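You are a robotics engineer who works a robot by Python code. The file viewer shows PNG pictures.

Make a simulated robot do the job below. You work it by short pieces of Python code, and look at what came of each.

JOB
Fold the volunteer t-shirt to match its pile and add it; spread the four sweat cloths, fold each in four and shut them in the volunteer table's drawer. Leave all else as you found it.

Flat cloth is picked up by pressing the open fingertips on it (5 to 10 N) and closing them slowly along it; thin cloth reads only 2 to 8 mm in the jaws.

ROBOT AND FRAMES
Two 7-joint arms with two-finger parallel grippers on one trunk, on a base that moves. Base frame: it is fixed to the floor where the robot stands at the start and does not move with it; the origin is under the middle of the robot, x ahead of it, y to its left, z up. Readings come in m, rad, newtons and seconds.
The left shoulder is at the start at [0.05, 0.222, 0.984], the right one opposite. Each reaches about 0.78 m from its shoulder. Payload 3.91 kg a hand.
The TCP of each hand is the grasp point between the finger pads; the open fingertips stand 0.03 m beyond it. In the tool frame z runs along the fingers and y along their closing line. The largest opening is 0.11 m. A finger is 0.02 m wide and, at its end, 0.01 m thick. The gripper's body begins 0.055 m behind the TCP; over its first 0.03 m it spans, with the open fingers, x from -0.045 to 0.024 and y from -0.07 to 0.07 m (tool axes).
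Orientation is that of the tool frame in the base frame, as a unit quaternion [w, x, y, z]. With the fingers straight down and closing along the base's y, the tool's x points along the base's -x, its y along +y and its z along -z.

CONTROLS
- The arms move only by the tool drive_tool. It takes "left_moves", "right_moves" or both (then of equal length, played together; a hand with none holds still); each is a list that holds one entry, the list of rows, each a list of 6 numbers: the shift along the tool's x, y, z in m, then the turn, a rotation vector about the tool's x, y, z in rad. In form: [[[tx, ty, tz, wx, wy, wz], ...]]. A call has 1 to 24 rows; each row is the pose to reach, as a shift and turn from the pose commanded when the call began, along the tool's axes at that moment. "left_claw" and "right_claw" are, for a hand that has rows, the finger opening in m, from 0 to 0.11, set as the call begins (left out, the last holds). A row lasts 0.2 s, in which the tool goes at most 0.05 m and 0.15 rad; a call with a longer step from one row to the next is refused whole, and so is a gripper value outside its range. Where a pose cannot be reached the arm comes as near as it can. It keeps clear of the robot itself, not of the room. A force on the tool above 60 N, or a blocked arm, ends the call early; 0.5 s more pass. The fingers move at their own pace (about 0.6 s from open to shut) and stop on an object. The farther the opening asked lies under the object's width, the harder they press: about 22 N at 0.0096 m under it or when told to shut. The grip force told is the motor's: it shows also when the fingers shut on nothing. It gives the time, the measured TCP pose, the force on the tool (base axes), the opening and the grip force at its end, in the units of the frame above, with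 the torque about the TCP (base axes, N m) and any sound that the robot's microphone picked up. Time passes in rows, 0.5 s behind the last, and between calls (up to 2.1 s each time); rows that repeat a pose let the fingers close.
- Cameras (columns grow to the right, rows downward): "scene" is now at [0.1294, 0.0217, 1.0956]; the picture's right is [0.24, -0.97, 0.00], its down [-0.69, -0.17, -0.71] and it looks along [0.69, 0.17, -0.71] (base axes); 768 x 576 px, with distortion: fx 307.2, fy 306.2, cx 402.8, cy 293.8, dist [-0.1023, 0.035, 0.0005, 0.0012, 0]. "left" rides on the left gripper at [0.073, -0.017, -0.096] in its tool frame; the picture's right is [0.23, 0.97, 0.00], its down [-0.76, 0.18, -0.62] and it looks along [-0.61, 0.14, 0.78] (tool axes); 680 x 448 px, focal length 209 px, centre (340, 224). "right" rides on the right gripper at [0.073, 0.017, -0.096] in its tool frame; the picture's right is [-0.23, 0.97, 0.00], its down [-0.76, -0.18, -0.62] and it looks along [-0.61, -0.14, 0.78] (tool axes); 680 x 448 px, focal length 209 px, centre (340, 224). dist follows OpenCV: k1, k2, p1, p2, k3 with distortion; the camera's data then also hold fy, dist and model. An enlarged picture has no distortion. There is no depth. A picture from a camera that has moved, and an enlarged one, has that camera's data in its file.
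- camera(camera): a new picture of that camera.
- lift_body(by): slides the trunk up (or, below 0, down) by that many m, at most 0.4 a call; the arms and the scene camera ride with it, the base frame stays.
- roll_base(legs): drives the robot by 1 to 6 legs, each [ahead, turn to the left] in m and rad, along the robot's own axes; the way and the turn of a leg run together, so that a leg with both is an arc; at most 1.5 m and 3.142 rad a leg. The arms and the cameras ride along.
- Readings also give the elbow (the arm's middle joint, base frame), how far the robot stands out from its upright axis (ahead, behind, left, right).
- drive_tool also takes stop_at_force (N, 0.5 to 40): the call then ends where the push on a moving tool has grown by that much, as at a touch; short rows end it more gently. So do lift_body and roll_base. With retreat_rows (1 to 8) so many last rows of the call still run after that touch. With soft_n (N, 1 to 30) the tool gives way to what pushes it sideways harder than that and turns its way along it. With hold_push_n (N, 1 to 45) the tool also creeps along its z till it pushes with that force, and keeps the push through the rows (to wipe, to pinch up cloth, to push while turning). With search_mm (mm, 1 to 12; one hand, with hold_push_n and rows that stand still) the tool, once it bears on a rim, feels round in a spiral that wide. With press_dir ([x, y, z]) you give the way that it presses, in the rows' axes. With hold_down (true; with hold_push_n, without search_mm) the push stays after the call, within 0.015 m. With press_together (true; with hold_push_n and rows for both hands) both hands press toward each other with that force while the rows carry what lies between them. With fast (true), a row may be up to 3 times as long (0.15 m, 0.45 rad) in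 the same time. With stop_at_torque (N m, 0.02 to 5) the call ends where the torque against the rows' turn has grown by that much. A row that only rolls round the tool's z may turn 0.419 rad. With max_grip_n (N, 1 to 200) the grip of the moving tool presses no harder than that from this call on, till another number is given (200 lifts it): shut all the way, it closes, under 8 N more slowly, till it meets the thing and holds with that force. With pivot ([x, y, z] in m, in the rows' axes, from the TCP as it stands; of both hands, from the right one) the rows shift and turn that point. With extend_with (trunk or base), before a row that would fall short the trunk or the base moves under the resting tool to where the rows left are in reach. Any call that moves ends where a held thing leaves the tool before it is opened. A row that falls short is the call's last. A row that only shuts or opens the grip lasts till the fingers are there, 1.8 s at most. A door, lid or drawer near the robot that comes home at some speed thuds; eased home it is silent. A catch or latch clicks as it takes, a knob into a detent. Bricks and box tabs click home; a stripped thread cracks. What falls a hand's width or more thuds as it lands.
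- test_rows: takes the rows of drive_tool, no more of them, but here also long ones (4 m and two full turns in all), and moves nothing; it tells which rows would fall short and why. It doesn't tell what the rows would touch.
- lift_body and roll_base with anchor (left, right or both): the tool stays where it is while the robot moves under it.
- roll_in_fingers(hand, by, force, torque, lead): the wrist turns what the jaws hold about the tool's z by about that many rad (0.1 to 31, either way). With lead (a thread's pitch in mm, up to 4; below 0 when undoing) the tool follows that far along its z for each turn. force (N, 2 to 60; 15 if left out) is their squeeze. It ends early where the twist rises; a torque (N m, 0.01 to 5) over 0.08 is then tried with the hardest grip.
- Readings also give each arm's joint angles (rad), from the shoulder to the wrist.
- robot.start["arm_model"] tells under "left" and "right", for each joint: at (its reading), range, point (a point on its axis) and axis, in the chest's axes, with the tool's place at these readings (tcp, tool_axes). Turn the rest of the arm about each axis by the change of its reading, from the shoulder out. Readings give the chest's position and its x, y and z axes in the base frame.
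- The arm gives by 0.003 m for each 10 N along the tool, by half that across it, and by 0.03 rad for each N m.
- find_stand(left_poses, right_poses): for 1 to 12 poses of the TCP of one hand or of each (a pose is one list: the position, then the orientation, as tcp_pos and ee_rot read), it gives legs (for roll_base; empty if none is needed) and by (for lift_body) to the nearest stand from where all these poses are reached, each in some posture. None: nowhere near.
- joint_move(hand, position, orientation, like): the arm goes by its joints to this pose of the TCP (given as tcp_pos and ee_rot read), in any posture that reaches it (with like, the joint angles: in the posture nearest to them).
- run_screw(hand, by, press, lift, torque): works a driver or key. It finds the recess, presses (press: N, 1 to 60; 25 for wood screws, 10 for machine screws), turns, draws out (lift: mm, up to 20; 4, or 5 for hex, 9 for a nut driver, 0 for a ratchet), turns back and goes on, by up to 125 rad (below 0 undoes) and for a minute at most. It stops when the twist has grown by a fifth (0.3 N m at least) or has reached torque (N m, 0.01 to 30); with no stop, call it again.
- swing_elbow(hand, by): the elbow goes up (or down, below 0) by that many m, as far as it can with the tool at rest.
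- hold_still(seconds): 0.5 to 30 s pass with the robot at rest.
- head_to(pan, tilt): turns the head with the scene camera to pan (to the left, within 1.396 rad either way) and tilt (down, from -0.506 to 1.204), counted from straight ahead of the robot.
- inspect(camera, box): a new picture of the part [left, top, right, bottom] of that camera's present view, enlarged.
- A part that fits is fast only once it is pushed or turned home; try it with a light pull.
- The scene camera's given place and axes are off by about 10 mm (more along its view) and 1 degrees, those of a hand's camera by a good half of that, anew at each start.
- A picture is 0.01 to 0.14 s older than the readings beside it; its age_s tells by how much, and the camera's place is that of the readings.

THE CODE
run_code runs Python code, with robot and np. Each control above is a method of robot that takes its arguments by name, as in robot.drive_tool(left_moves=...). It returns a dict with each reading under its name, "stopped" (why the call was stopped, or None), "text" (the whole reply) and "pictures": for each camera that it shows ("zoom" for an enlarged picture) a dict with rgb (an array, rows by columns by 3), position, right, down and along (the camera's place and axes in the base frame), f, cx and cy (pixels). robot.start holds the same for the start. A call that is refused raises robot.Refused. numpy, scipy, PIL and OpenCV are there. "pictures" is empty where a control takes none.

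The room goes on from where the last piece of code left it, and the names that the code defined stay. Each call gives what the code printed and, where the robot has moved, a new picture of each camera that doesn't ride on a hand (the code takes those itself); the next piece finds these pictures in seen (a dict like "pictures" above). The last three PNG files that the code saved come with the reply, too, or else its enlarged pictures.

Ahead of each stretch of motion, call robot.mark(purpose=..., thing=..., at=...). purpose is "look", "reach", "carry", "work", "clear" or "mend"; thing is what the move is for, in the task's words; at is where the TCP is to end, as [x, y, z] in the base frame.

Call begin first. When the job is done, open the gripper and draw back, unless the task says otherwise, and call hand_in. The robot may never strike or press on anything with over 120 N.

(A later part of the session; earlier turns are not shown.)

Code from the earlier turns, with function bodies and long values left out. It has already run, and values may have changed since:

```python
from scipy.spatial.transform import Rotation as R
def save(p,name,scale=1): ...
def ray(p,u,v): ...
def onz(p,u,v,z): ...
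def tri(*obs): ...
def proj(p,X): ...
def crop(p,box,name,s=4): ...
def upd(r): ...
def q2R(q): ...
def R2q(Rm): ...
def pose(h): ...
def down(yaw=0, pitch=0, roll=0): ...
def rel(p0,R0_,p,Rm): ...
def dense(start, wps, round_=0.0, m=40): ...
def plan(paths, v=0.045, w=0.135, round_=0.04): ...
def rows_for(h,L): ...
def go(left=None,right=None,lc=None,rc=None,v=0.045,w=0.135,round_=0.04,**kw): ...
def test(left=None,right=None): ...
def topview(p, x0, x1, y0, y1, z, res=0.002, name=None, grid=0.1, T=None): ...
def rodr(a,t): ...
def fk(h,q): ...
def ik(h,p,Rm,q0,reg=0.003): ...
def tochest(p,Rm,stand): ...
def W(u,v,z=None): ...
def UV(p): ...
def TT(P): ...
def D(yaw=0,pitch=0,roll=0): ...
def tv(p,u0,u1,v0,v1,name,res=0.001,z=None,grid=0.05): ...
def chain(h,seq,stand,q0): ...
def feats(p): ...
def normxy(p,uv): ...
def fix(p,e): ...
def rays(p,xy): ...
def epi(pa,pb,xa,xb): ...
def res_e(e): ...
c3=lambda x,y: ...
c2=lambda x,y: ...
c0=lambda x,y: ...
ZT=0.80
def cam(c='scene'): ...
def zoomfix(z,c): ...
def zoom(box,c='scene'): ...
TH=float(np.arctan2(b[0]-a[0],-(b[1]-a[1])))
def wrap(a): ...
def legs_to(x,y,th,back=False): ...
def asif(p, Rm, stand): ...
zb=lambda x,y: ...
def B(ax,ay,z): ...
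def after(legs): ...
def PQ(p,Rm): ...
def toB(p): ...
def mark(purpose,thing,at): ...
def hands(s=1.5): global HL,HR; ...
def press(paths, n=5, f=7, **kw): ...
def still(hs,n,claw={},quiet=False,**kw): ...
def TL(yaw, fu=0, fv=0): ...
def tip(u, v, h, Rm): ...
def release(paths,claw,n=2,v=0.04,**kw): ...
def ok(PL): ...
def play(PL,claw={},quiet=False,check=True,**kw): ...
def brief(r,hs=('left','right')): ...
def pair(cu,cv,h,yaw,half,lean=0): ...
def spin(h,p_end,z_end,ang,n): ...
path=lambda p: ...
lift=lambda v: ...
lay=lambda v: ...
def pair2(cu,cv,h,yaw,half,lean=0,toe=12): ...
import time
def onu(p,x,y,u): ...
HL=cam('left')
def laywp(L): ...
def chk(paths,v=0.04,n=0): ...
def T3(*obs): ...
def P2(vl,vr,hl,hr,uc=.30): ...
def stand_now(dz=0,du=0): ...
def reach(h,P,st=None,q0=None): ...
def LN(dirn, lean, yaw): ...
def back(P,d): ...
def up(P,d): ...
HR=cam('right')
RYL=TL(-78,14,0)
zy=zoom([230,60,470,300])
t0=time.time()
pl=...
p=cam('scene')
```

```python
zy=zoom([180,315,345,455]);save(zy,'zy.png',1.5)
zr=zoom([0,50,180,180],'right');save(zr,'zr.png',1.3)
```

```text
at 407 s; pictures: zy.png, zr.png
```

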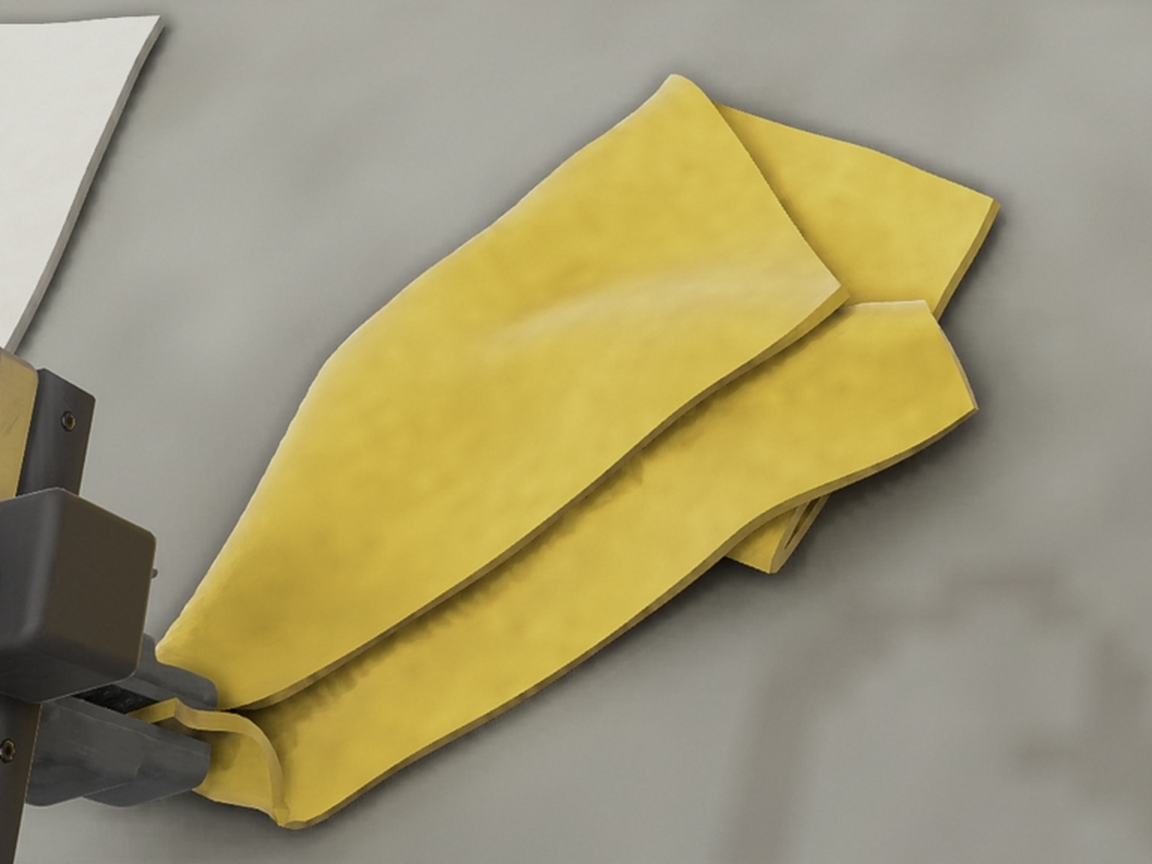

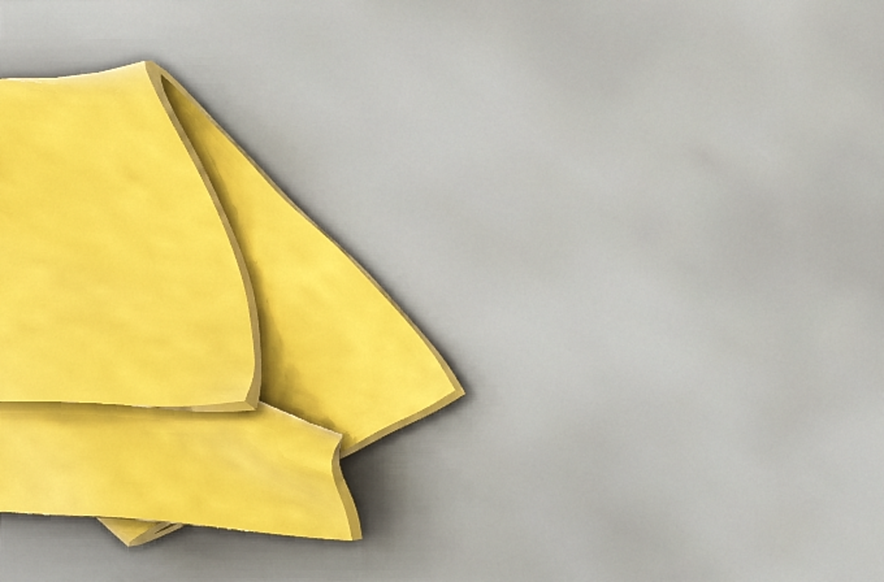

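```python
zg=zoom([440,130,580,250]);save(zg,'zg.png',1.3)
zr=zoom([220,130,380,250],'right');save(zr,'zr.png',1.3)
print('yB',T3((zy,977/1.5,408/1.5),(zoom([0,50,180,180],'right'),361/1.3,540/1.3)))
```

```text
yB (array([ 0.1496, -0.6   ,  0.0124]), array([0.0021, 0.0021]))
at 407 s; pictures: zg.png, zr.png
```

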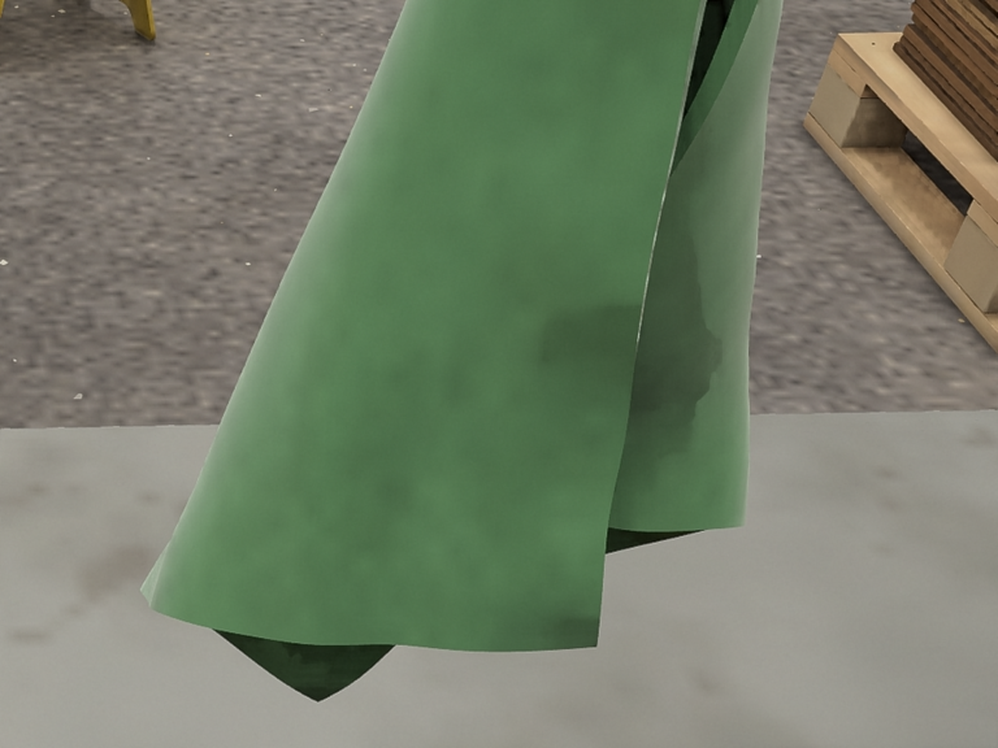

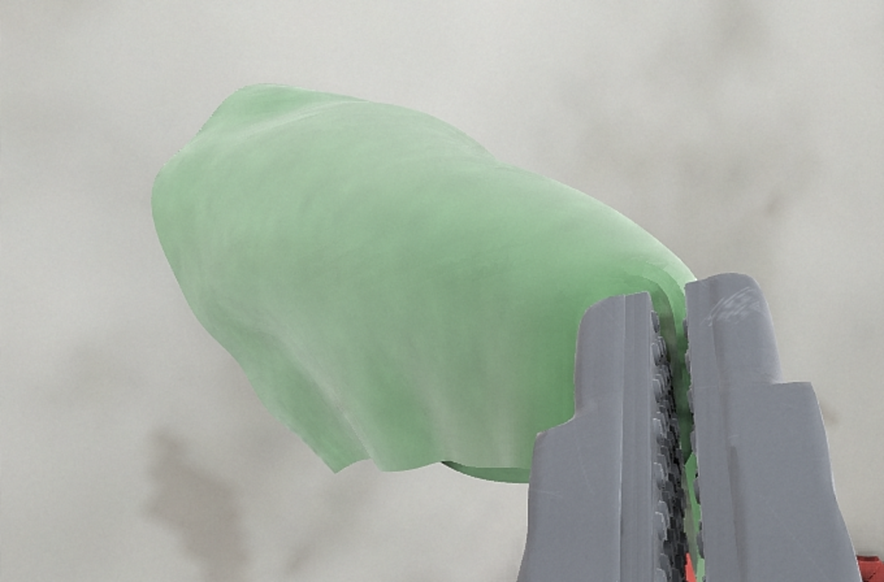

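```python
print('g2',T3((zg,597/1.3,646/1.3),(zr,335/1.3,474/1.3)))
print('left lobe',T3((zg,141/1.3,592/1.3),(zr,240/1.3,90/1.3)))
print('wing mid',T3((zg,300/1.3,642/1.3),(zr,153/1.3,200/1.3)))
for u in(.31,.33,.35,.37): print(u,onu(zg,745/1.3,526/1.3,u).round(3),onu(zg,318/1.3,701/1.3,u).round(3))
```

```text
g2 (array([ 0.2723, -0.9114,  0.2279]), array([0.0025, 0.0025]))
left lobe (array([ 0.3651, -0.8189,  0.1772]), array([0.0022, 0.0022]))
wing mid (array([ 0.3103, -0.8337,  0.2048]), array([0.015, 0.015]))
0.31 [ 0.31  -0.954  0.235] [ 0.31  -0.858  0.181]
0.33 [ 0.33  -0.966  0.221] [ 0.33  -0.865  0.165]
0.35 [ 0.35  -0.978  0.207] [ 0.35  -0.872  0.148]
0.37 [ 0.37  -0.99   0.193] [ 0.37  -0.878  0.131]
at 407 s; pictures: none, as the robot has not moved
```

```python
t0=time.time()
def AZ(az,lean,roll=0):
    # fingers lean by `lean` towards azimuth az, camera underneath (roll 0), closing line level
    return R.from_euler('z',TH+np.radians(az))*R.from_euler('z',-TH)*TL(0,lean)*R.from_rotvec([0,0,np.radians(roll)])
RL=AZ(-22,68)
pl=[tip(.06,-.40,.07,TL(-72,6)),tip(.15,-.55,.19,LN(-15,35,-45)),tip(.265,-.735,.26,RL)]
pr=[tip(.342,-.877,.448,LN(0,33,-128)),tip(.35,-.865,.448,LN(0,28,-180)),tip(.36,-.85,.448,LN(0,24,-228))]
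PL=plan({'left':pl,'right':pr},v=0.04,w=0.12)
PL['left']=[pose('left')]*2+PL['left'];PL['right']=[pose('right')]*2+PL['right']
ok(PL);print(len(PL['left']),test(pl,pr))
mark('reach','sweat cloth (green)',pl[-1][0])
r=play(PL,{'left':0.032})
hands(1)
zg=zoom([340,60,600,290]);save(zg,'zg.png',1.3)
print(time.time()-t0)
```

```text
Traceback (most recent call last):
  File "code119", line 10, in <module>
    ok(PL);print(len(PL['left']),test(pl,pr))
    ~~^^^^
  File "code28", line 5, in ok
    if 'every row is in reach' not in t: raise RuntimeError(t)
                                         ^^^^^^^^^^^^^^^^^^^^^
RuntimeError: left hand would fall short: row 7, 8, 9, 10, 11, 12, 13, 14, 15, 16, 17 (row 7: joint 4 at its end (1 is at the shoulder); short by 0.023 m and 0.087 rad; another posture of the arm reaches the last pose; with extend_with the robot looks for a place from which the rows are in reach)
at 407 s; pictures: scene
```

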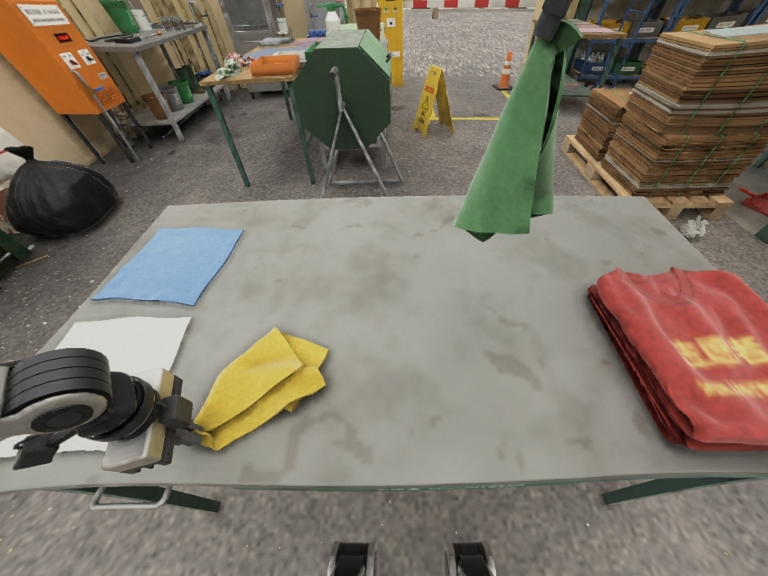

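```python
def wd(h,P):
    p,Rm=tochest(P[0],P[1],stand_now());w=p-Rm.apply([0,0,.19]);return np.linalg.norm(w-np.array([.05,.222 if h=='left' else -.222,0]))
RL=AZ(-22,62)
pl=[tip(.06,-.40,.07,TL(-72,2)),tip(.22,-.56,.16,LN(-15,26,-50)),tip(.285,-.735,.25,RL)]
pr=[tip(.345,-.877,.448,LN(0,33,-128)),tip(.365,-.865,.448,LN(0,29,-180)),tip(.375,-.85,.448,LN(0,26,-228))]
PL=plan({'left':pl,'right':pr},v=0.04,w=0.12)
print([round(wd('left',P),3) for P in PL['left']])
PL['left']=[pose('left')]*2+PL['left'];PL['right']=[pose('right')]*2+PL['right']
try: ok(PL);print('ok')
except Exception as e: print(e)
print(len(PL['left']),test(pl,pr))
```

```text
[np.float64(0.264), np.float64(0.257), np.float64(0.255), np.float64(0.256), np.float64(0.258), np.float64(0.262), np.float64(0.268), np.float64(0.276), np.float64(0.282), np.float64(0.282), np.float64(0.28), np.float64(0.281), np.float64(0.283), np.float64(0.287), np.float64(0.295), np.float64(0.305)]
ok
18 every row is in reach
at 407 s; pictures: scene
```

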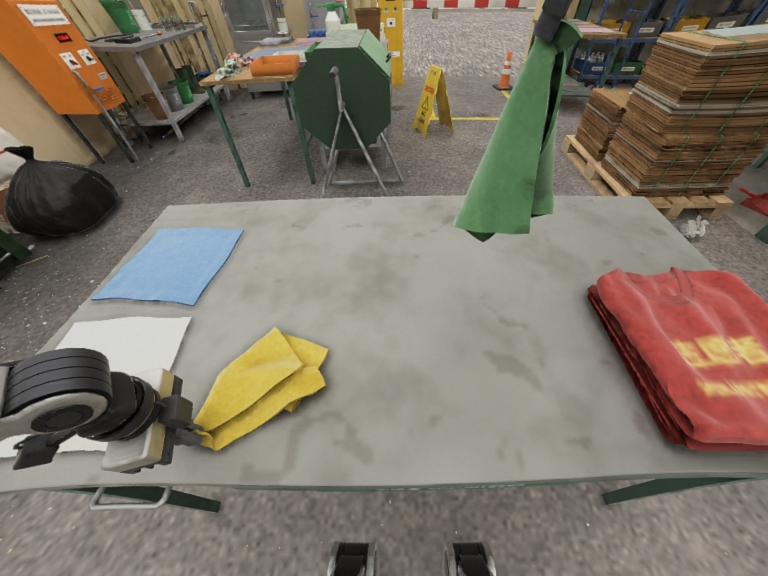

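```python
t0=time.time()
mark('reach','sweat cloth (green)',pl[-1][0])
r=play(PL,{'left':0.032})
hands(1)
zg=zoom([340,60,600,290]);save(zg,'zg.png',1.3)
print(time.time()-t0)
```

```text
t 411.8 stopped: None | base [-0.2058 -0.7291 -0.0118] chest z 1.2052
  left tip [ 0.2868 -0.7347] h 0.2491 F [1.1, 0.6, 2.2] open 0.032 grip 0.0 q [1.26, 0.55, -1.46, 2.18, 0.3, -1.33, 1.31]
  right tip [ 0.3751 -0.8499] h 0.4477 F [2.4, -0.1, -1.0] open 0.0035 grip 22.5 q [2.06, 0.36, -1.54, 1.17, -1.56, 1.62, 1.64]
19.28406000137329
at 414 s; pictures: scene, h.png, zg.png
```

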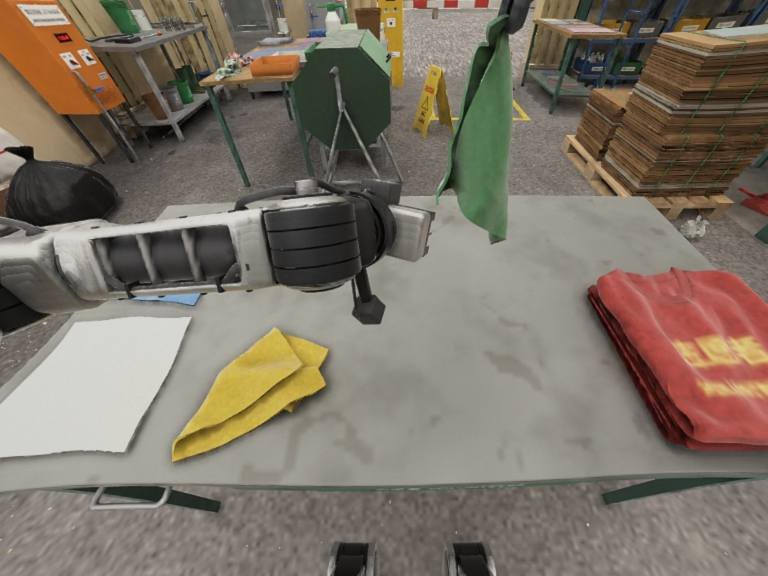

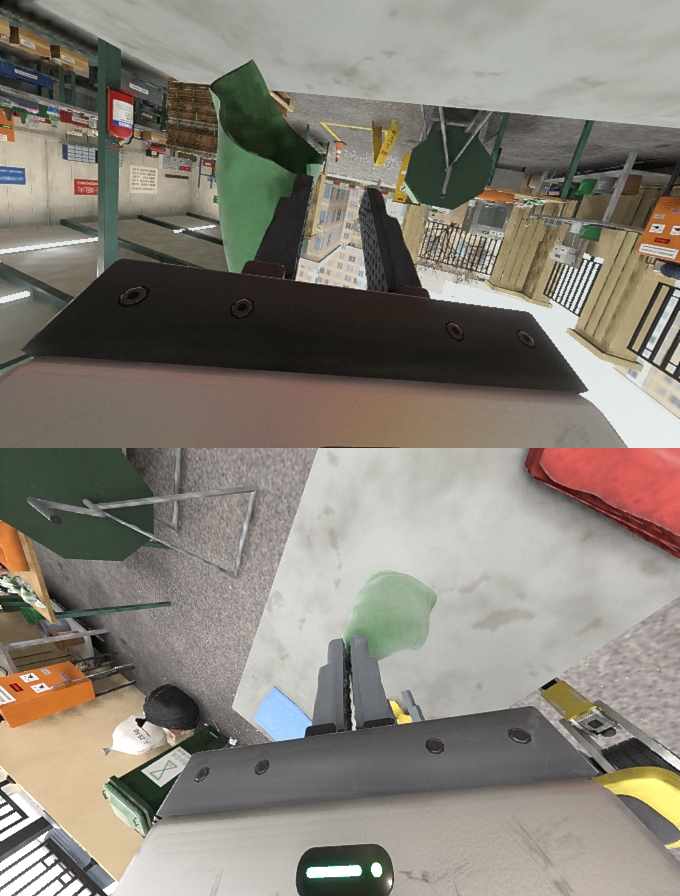

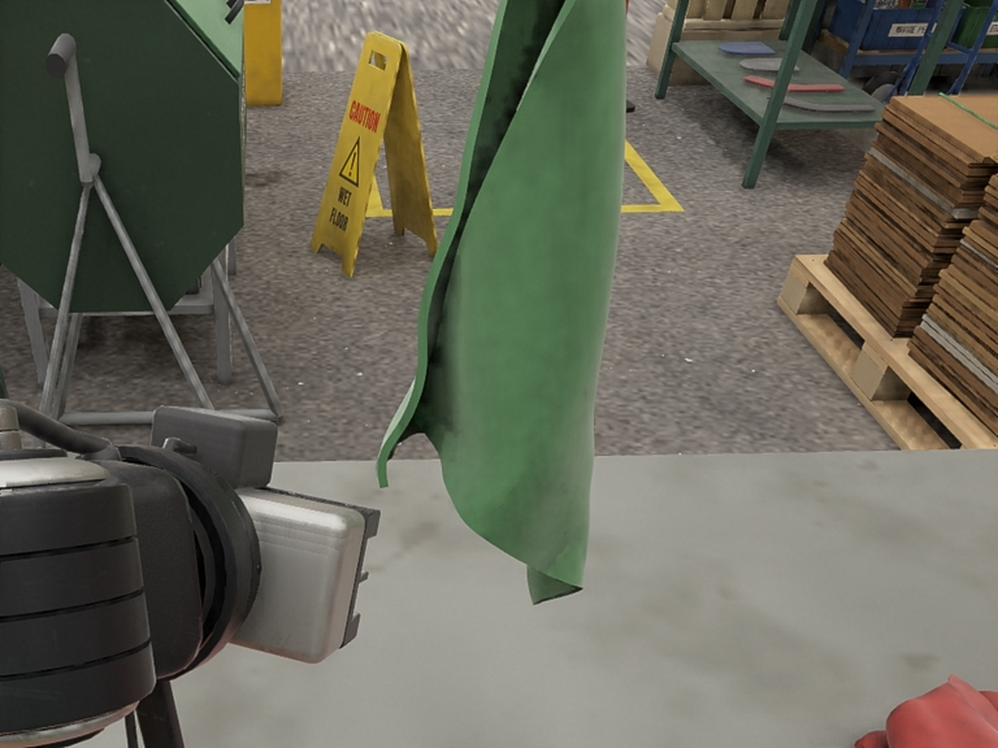

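```python
zl=zoom([250,100,400,200],'left');save(zl,'zl.png',1.5)
zg=zoom([410,150,490,215]);save(zg,'zg.png',1.2)
```

```text
at 415 s; pictures: zl.png, zg.png
```

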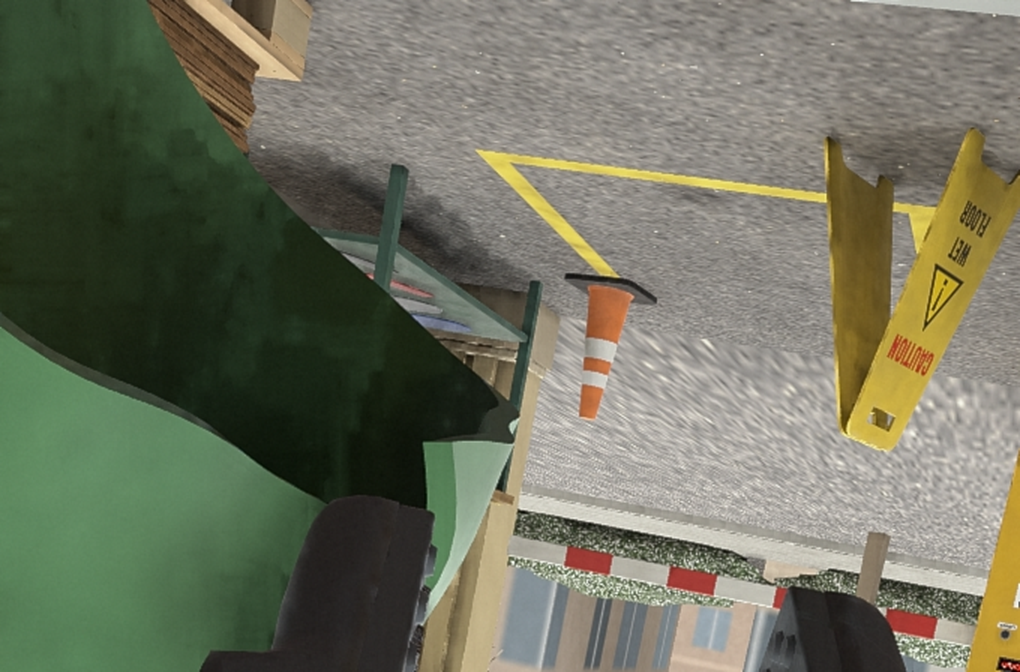

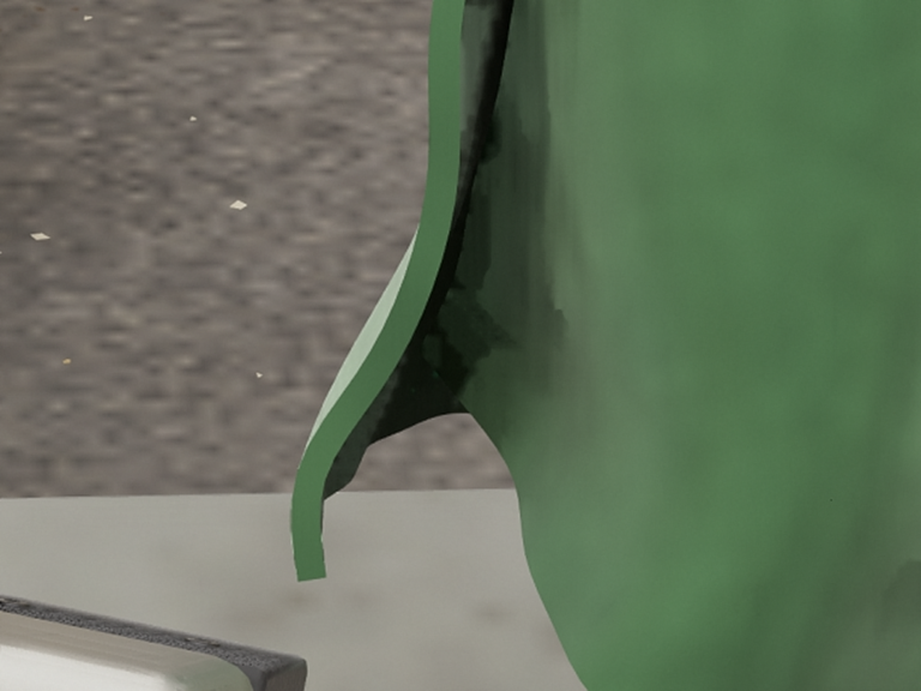

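```python
g2,e=T3((zg,312/1.2,579/1.2),(zl,438/1.5,441/1.5));print(g2,e)
print('along bottom edge',T3((zg,322/1.2,495/1.2),(zl,512/1.5,425/1.5)))
for px in[(310,480),(370,370),(435,230),(520,520),(470,410)]: print(px,onu(zg,px[0]/1.2,px[1]/1.2,g2[0]+.005).round(4))
```

```text
[ 0.3472 -0.7839  0.2274] [0.0007 0.0007]
along bottom edge (array([ 0.3866, -0.7887,  0.2185]), array([0.0004, 0.0004]))
(310, 480) [ 0.3522 -0.7825  0.2418]
(370, 370) [ 0.3522 -0.79    0.2595]
(435, 230) [ 0.3522 -0.7974  0.2807]
(520, 520) [ 0.3522 -0.8151  0.2343]
(470, 410) [ 0.3522 -0.8054  0.2528]
at 415 s; pictures: none, as the robot has not moved
```

```python
t0=time.time()
RL=AZ(-12,64)
pl=[tip(.322,-.769,.252,RL),tip(.371,-.781,.236,RL)]
mark('reach','sweat cloth (green)',pl[-1][0])
r=go(left=pl,v=0.022,round_=0.015)
zl=zoom([230,80,450,260],'left');save(zl,'zl.png',1.3)
zg=zoom([390,130,530,250]);save(zg,'zg.png',1.2)
print(time.time()-t0)
```

```text
t 416.9 stopped: None | base [-0.2058 -0.7292 -0.0118] chest z 1.2048
  left tip [ 0.371  -0.7811] h 0.2363 F [-0.3, 0.5, 4.8] open 0.032 grip 0.1 q [1.26, 0.26, -1.47, 1.73, 0.2, -1.31, 1.36]
5.623472452163696
at 417 s; pictures: scene, zl.png, zg.png
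```

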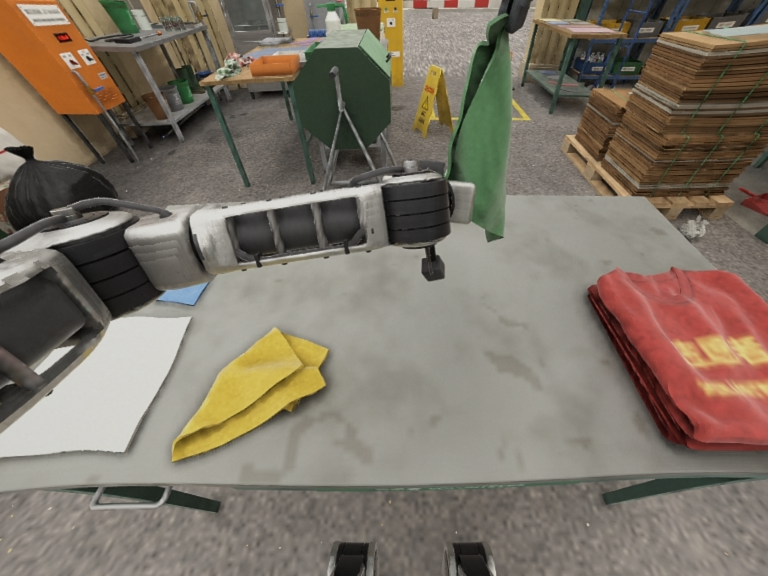

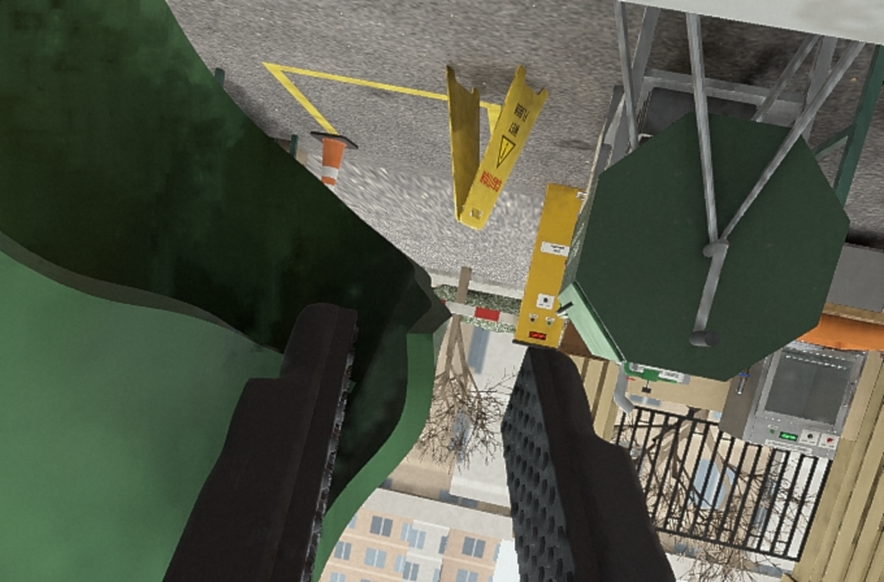

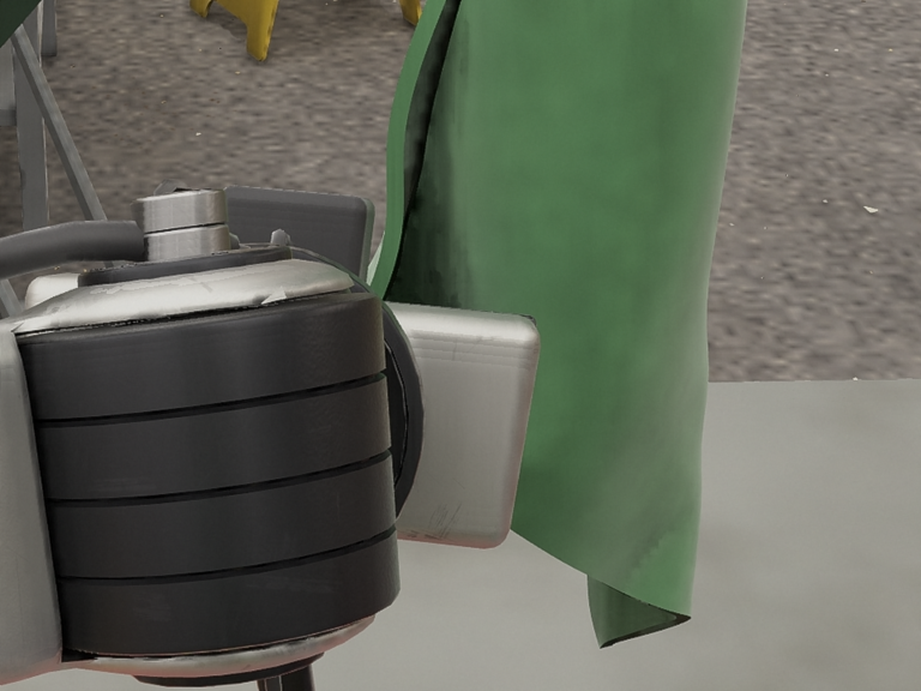

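```python
t0=time.time()
r=still(['left'],3,{'left':0.0})
pl=[tip(.355,-.755,.29,LN(-8,42,-50)),tip(.335,-.745,.31,TL(-90,22,-8))]
pr=[tip(.36,-.915,.40,LN(0,25,-190)),tip(.335,-.955,.315,LN(15,26,-150))]
print(chk({'left':pl,'right':pr}))
mark('work','sweat cloth (green)',pl[-1][0])
r=go(pl,pr,v=0.03,w=0.12)
hands(1)
zg=zoom([380,90,640,330]);save(zg,'zg.png',1.2)
print(time.time()-t0)
```

```text
t 418.1 stopped: None | base [-0.2057 -0.7292 -0.0118] chest z 1.2048
  left tip [ 0.3711 -0.7808] h 0.2360 F [0.1, 1.0, 4.9] open 0.0031 grip 22.3 q [1.26, 0.26, -1.47, 1.73, 0.2, -1.31, 1.36]
ok 12
t 421.8 stopped: None | base [-0.2058 -0.7292 -0.0118] chest z 1.2059
  left tip [ 0.3348 -0.7463] h 0.3099 F [-0.5, -2.4, 2.5] open 0.0031 grip 21.8 q [1.69, 0.25, -1.39, 1.43, 1.35, -1.52, -0.38]
  right tip [ 0.3346 -0.954 ] h 0.3149 F [0.1, 3.0, 0.9] open 0.0035 grip 22.1 q [1.83, 0.89, -1.57, 1.7, -1.61, 1.35, 0.3]
17.476246118545532
at 423 s; pictures: scene, h.png, zg.png
```

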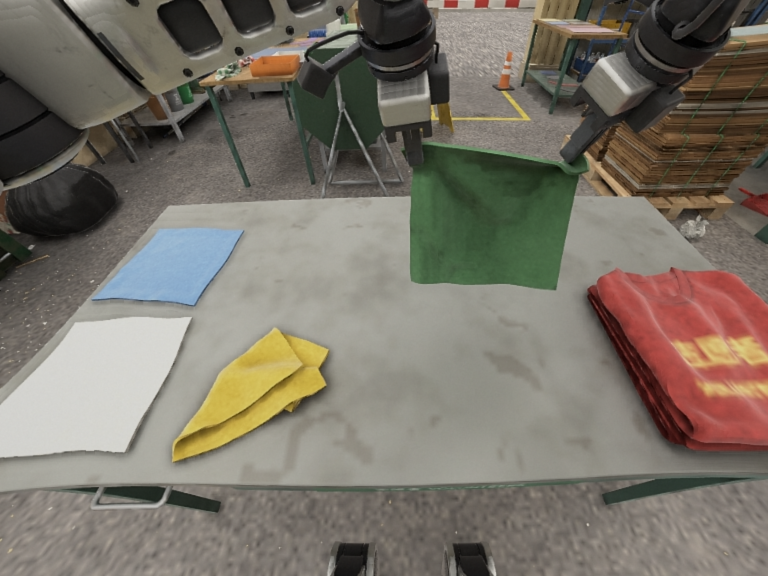

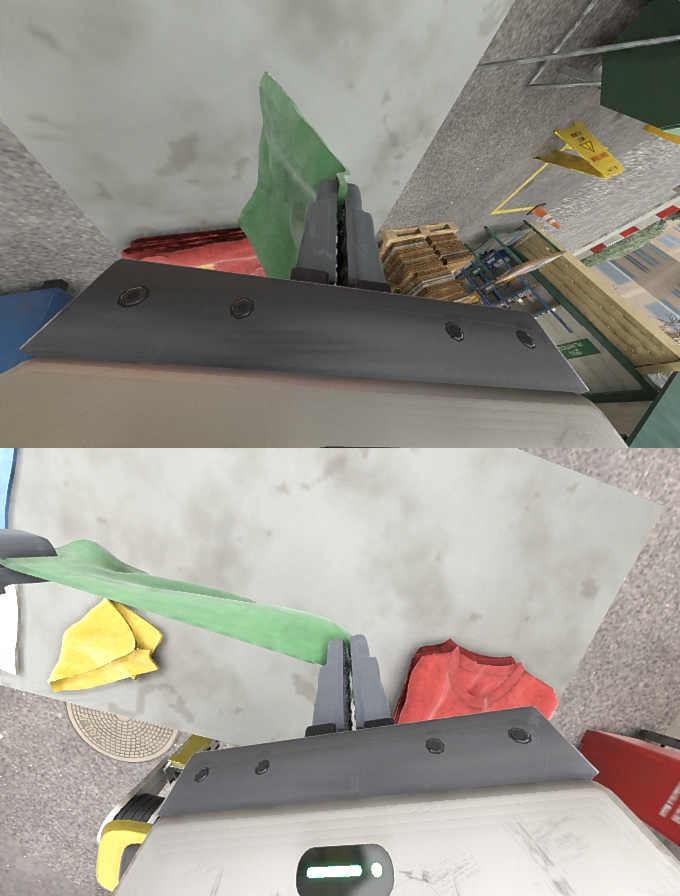

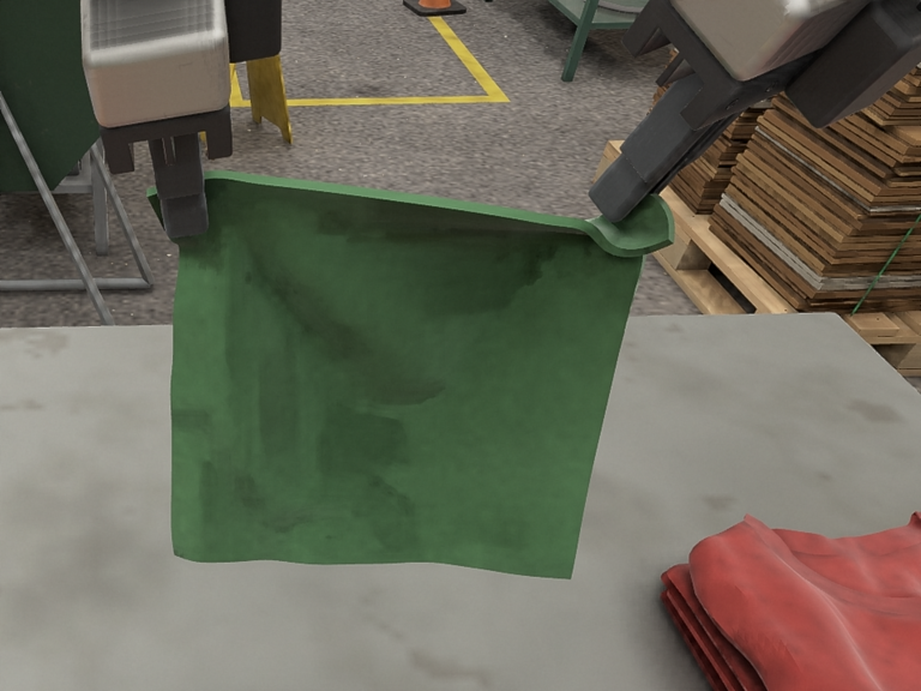

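```python
t0=time.time()
Lw=[(.35,.255,22),(.315,.222,21),(.19,.115,17),(.105,.042,13),(.075,.013,12)]
pl=[tip(u-.006*k/4,-.747,h,TL(-90,l,-8)) for k,(u,h,l) in enumerate(Lw)]
pr=[tip(u+.006*k/4,-.952,h+.003,LN(15+4*k,l+4,-150+3*k)) for k,(u,h,l) in enumerate(Lw)]
mark('work','sweat cloth (green)',pl[-1][0])
r=go(pl,pr,v=0.03,round_=0.02)
hands(1)
p=cam('scene');tv(p,-0.05,0.45,-1.1,-0.25,'t.png')
zy=zoom([160,315,345,470]);save(zy,'zy.png',1.5)
print(time.time()-t0)
```

```text
t 426.9 stopped: None | base [-0.2057 -0.7292 -0.0118] chest z 1.2049
  left tip [ 0.0689 -0.745 ] h 0.0135 F [1.7, -2.2, 1.8] open 0.0031 grip 21.7 q [1.13, 0.3, -1.88, 2.1, 0.73, -1.39, 0.4]
  right tip [ 0.0801 -0.9521] h 0.0166 F [0.1, 2.4, -0.3] open 0.0035 grip 22.2 q [1.22, 1.22, -2.01, 2.36, -2.48, 0.98, 0.7]
14.60782527923584
at 427 s; pictures: scene, h.png, t.png, zy.png
```

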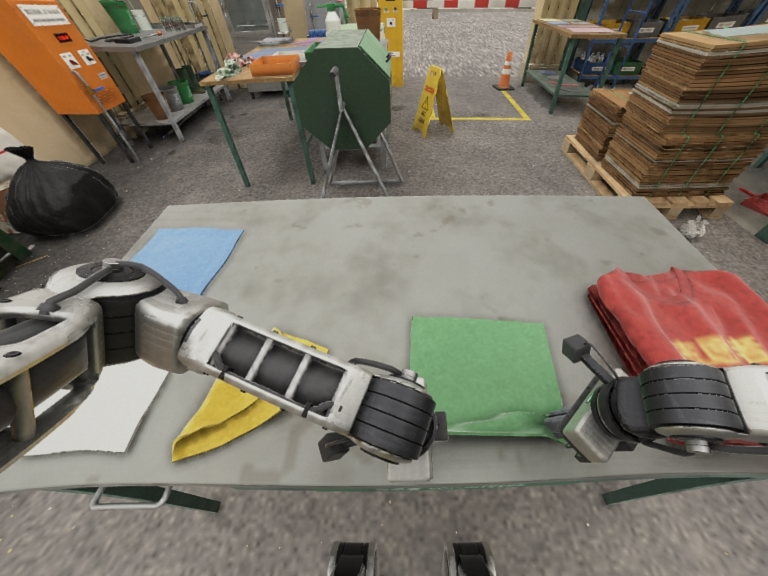

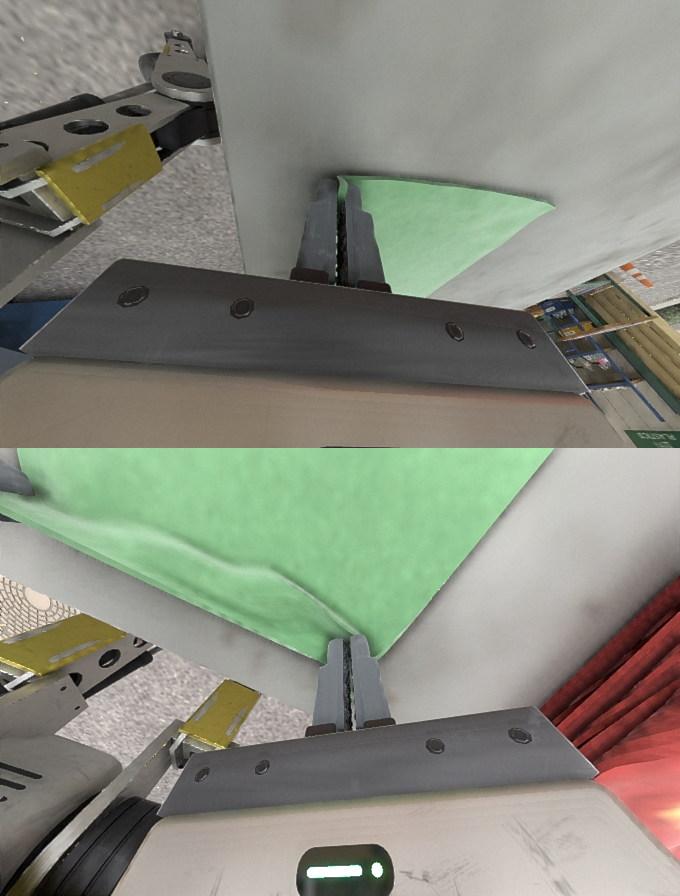

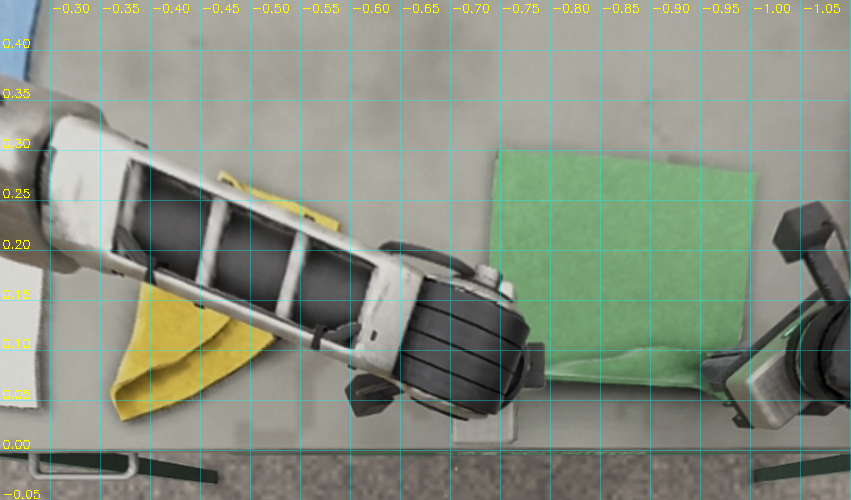

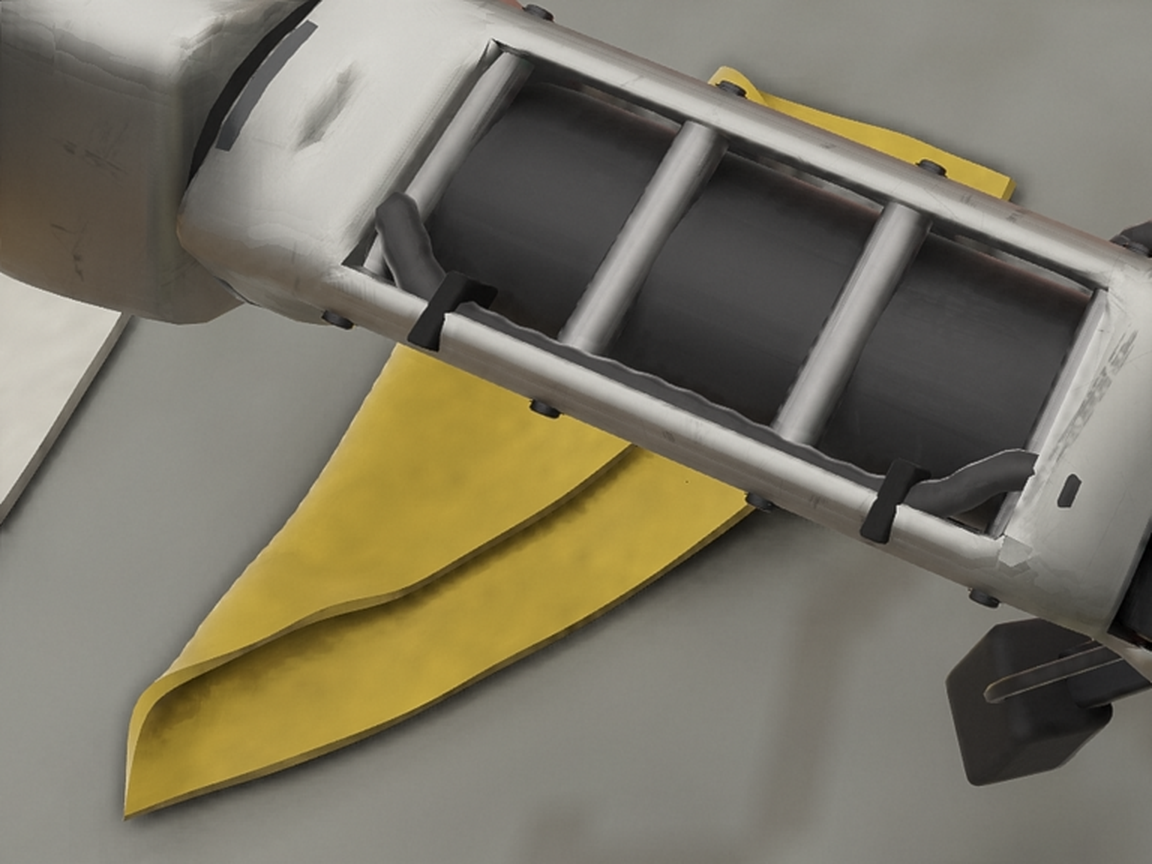

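```python
t0=time.time()
def dv(az): return np.array([np.cos(np.radians(az)),np.sin(np.radians(az))])
cA=np.array([.039,-.394])+dv(18)*.004;cB=np.array([.143,-.587])+dv(28)*.004
RA=TL(-72,0,0);RB=TL(-62,0,0)
pl=[tip(.064,-.74,.055,TL(-90,8,-6)),tip(.05,-.45,.075,TL(-75,0,0)),tip(*cA,.04,RA)]
pr=[tip(.076,-.957,.055,LN(30,12,-135)),tip(.135,-.65,.075,TL(-68,0,0)),tip(*cB,.04,RB)]
print(chk({'left':pl,'right':pr},n=2))
mark('reach','sweat cloth (yellow)',pl[-1][0])
r=release({'left':pl,'right':pr},0.036,n=2,v=0.042)
hands(1.3)
p=cam('scene');tv(p,-0.05,0.45,-1.1,-0.25,'t.png')
print(time.time()-t0)
```

```text
right hand would fall short: row 9, 10, 11, 12, 13, 14 (row 9: the arm would meet the other arm; short by 0.016 m and 0.052 rad; the last pose is in reach with the trunk 
Traceback (most recent call last):
  File "code127", line 9, in <module>
    r=release({'left':pl,'right':pr},0.036,n=2,v=0.042)
  File "code27", line 4, in release
    return play(PL,{h:claw for h in PL},**kw)
  File "code28", line 8, in play
    if check: ok(PL)
              ~~^^^^
  File "code28", line 5, in ok
    if 'every row is in reach' not in t: raise RuntimeError(t)
                                         ^^^^^^^^^^^^^^^^^^^^^
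RuntimeError: right hand would fall short: row 9, 10, 11, 12, 13, 14 (row 9: the arm would meet the other arm; short by 0.016 m and 0.052 rad; the last pose is in reach with the trunk moved by -0.2 m; with extend_with the robot looks for a place from which the rows are in reach)
at 427 s; pictures: scene
```

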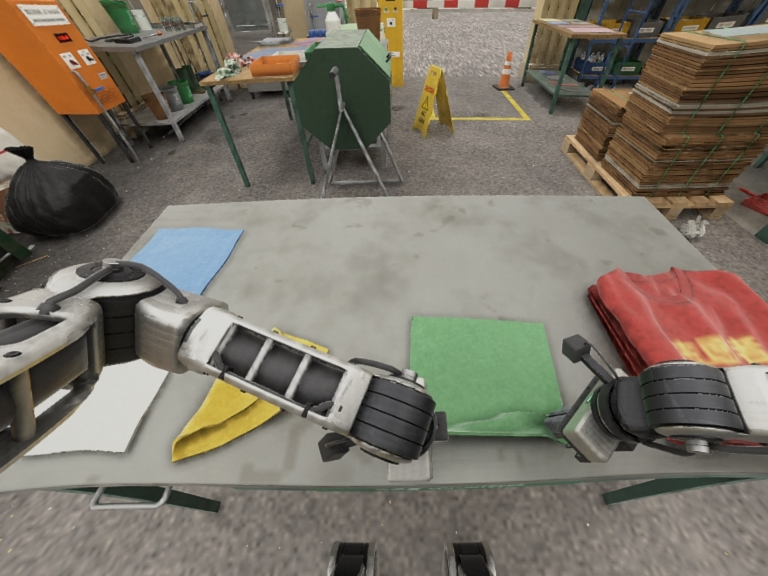

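```python
def ok(PL):
    N=len(next(iter(PL.values())));idx=np.unique(np.linspace(0,N-1,min(24,N)).round().astype(int))
    t=robot.test_rows(**{h+'_moves':[rows_for(h,[L[i] for i in idx])] for h,L in PL.items()})['text']
    if 'every row is in reach' not in t or 'would fall short' in t: raise RuntimeError(t)
t0=time.time()
s=chk({'left':pl,'right':pr},n=2);print(s)
if s.startswith('ok'):
    mark('reach','sweat cloth (yellow)',pl[-1][0])
    r=release({'left':pl,'right':pr},0.036,n=2,v=0.042)
    hands(1.3)
    p=cam('scene');tv(p,-0.05,0.45,-1.1,-0.25,'t.png')
print(time.time()-t0)
```

```text
ok 14
t 430.9 stopped: None | base [-0.2057 -0.7292 -0.0138] chest z 1.2034
  left tip [ 0.0433 -0.392 ] h 0.0398 F [-1.2, 0.3, 1.2] open 0.0359 grip 0.0 q [1.22, 1.58, -1.85, 2.32, 1.12, -1.13, -0.41]
  right tip [ 0.1461 -0.5858] h 0.0411 F [0.5, 1.0, 1.2] open 0.0363 grip 0.2 q [1.36, -0.26, -1.84, 1.24, -1.69, 1.3, -0.53]
8.444490432739258
at 431 s; pictures: scene, h.png, t.png
```

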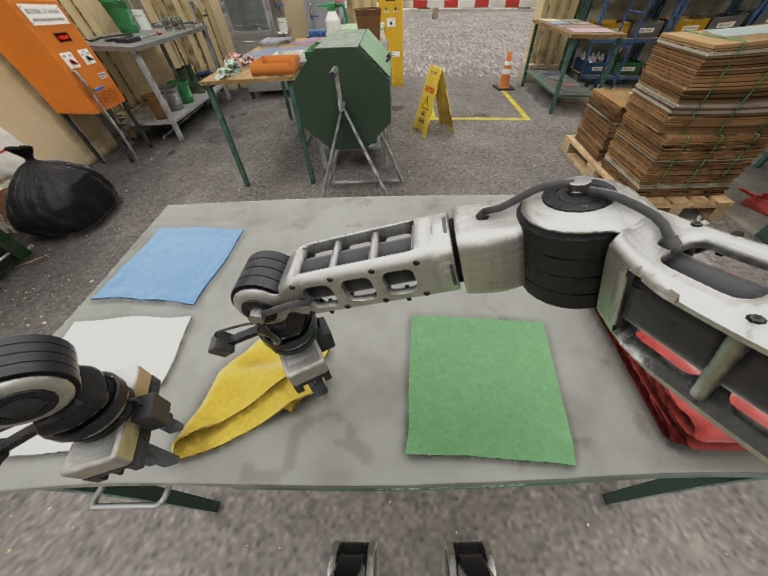

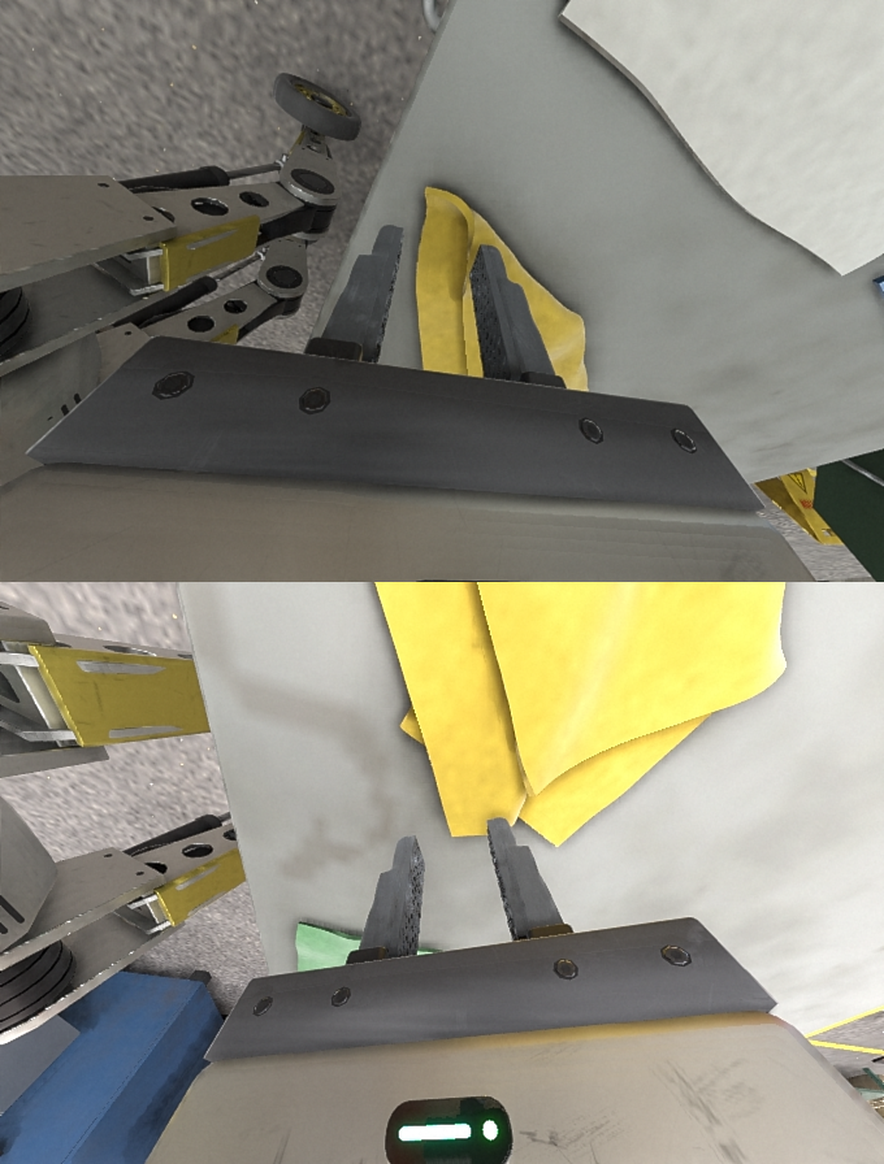

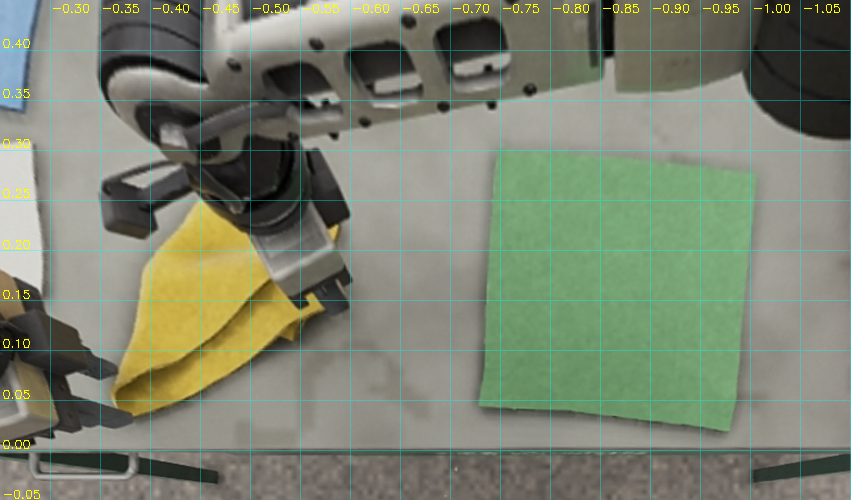

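```python
print('A',UV(onz(HL,427/1.3,187/1.3,ZT+.004)).round(4),UV(onz(HL,417/1.3,260/1.3,ZT+.004)).round(4),'wing edge',UV(onz(HL,470/1.3,225/1.3,ZT+.014)).round(4))
print('B',UV(onz(HR,451/1.3,(836-582.4)/1.3,ZT+.012)).round(4),UV(onz(HR,435/1.3,(780-582.4)/1.3,ZT+.012)).round(4))
t0=time.time()
cA=np.array([.0405,-.393]);cB=np.array([.1475,-.586])
def down_press(T,f=7,n=3,v=0.02,**kw):
    PL=plan(T,v=v)
    for h in PL: PL[h]+=[PL[h][-1]]*n
    return play(PL,hold_push_n=f,**kw)
r=down_press({'left':[tip(*cA,.002,RA)],'right':[tip(*cB,.002,RB)]},f=7,n=4)
hands(1.3)
print(time.time()-t0)
```

```text
A [ 0.0232 -0.3767] [ 0.0412 -0.4238] wing edge [ 0.0549 -0.3801]
B [ 0.1566 -0.6013] [ 0.1374 -0.5683]
t 432.4 stopped: None | base [-0.2058 -0.7292 -0.0118] chest z 1.2034
  left tip [ 0.0412 -0.3932] h 0.0148 F [-0.9, 0.0, 1.4] open 0.0359 grip 0.0 q [1.17, 1.54, -1.88, 2.27, 1.05, -1.05, -0.37]
  right tip [ 0.1477 -0.5857] h 0.0100 F [0.5, 1.7, 1.7] open 0.0363 grip 0.1 q [1.3, -0.28, -1.89, 1.18, -1.73, 1.25, -0.55]
5.457869052886963
at 432 s; pictures: scene, h.png
```

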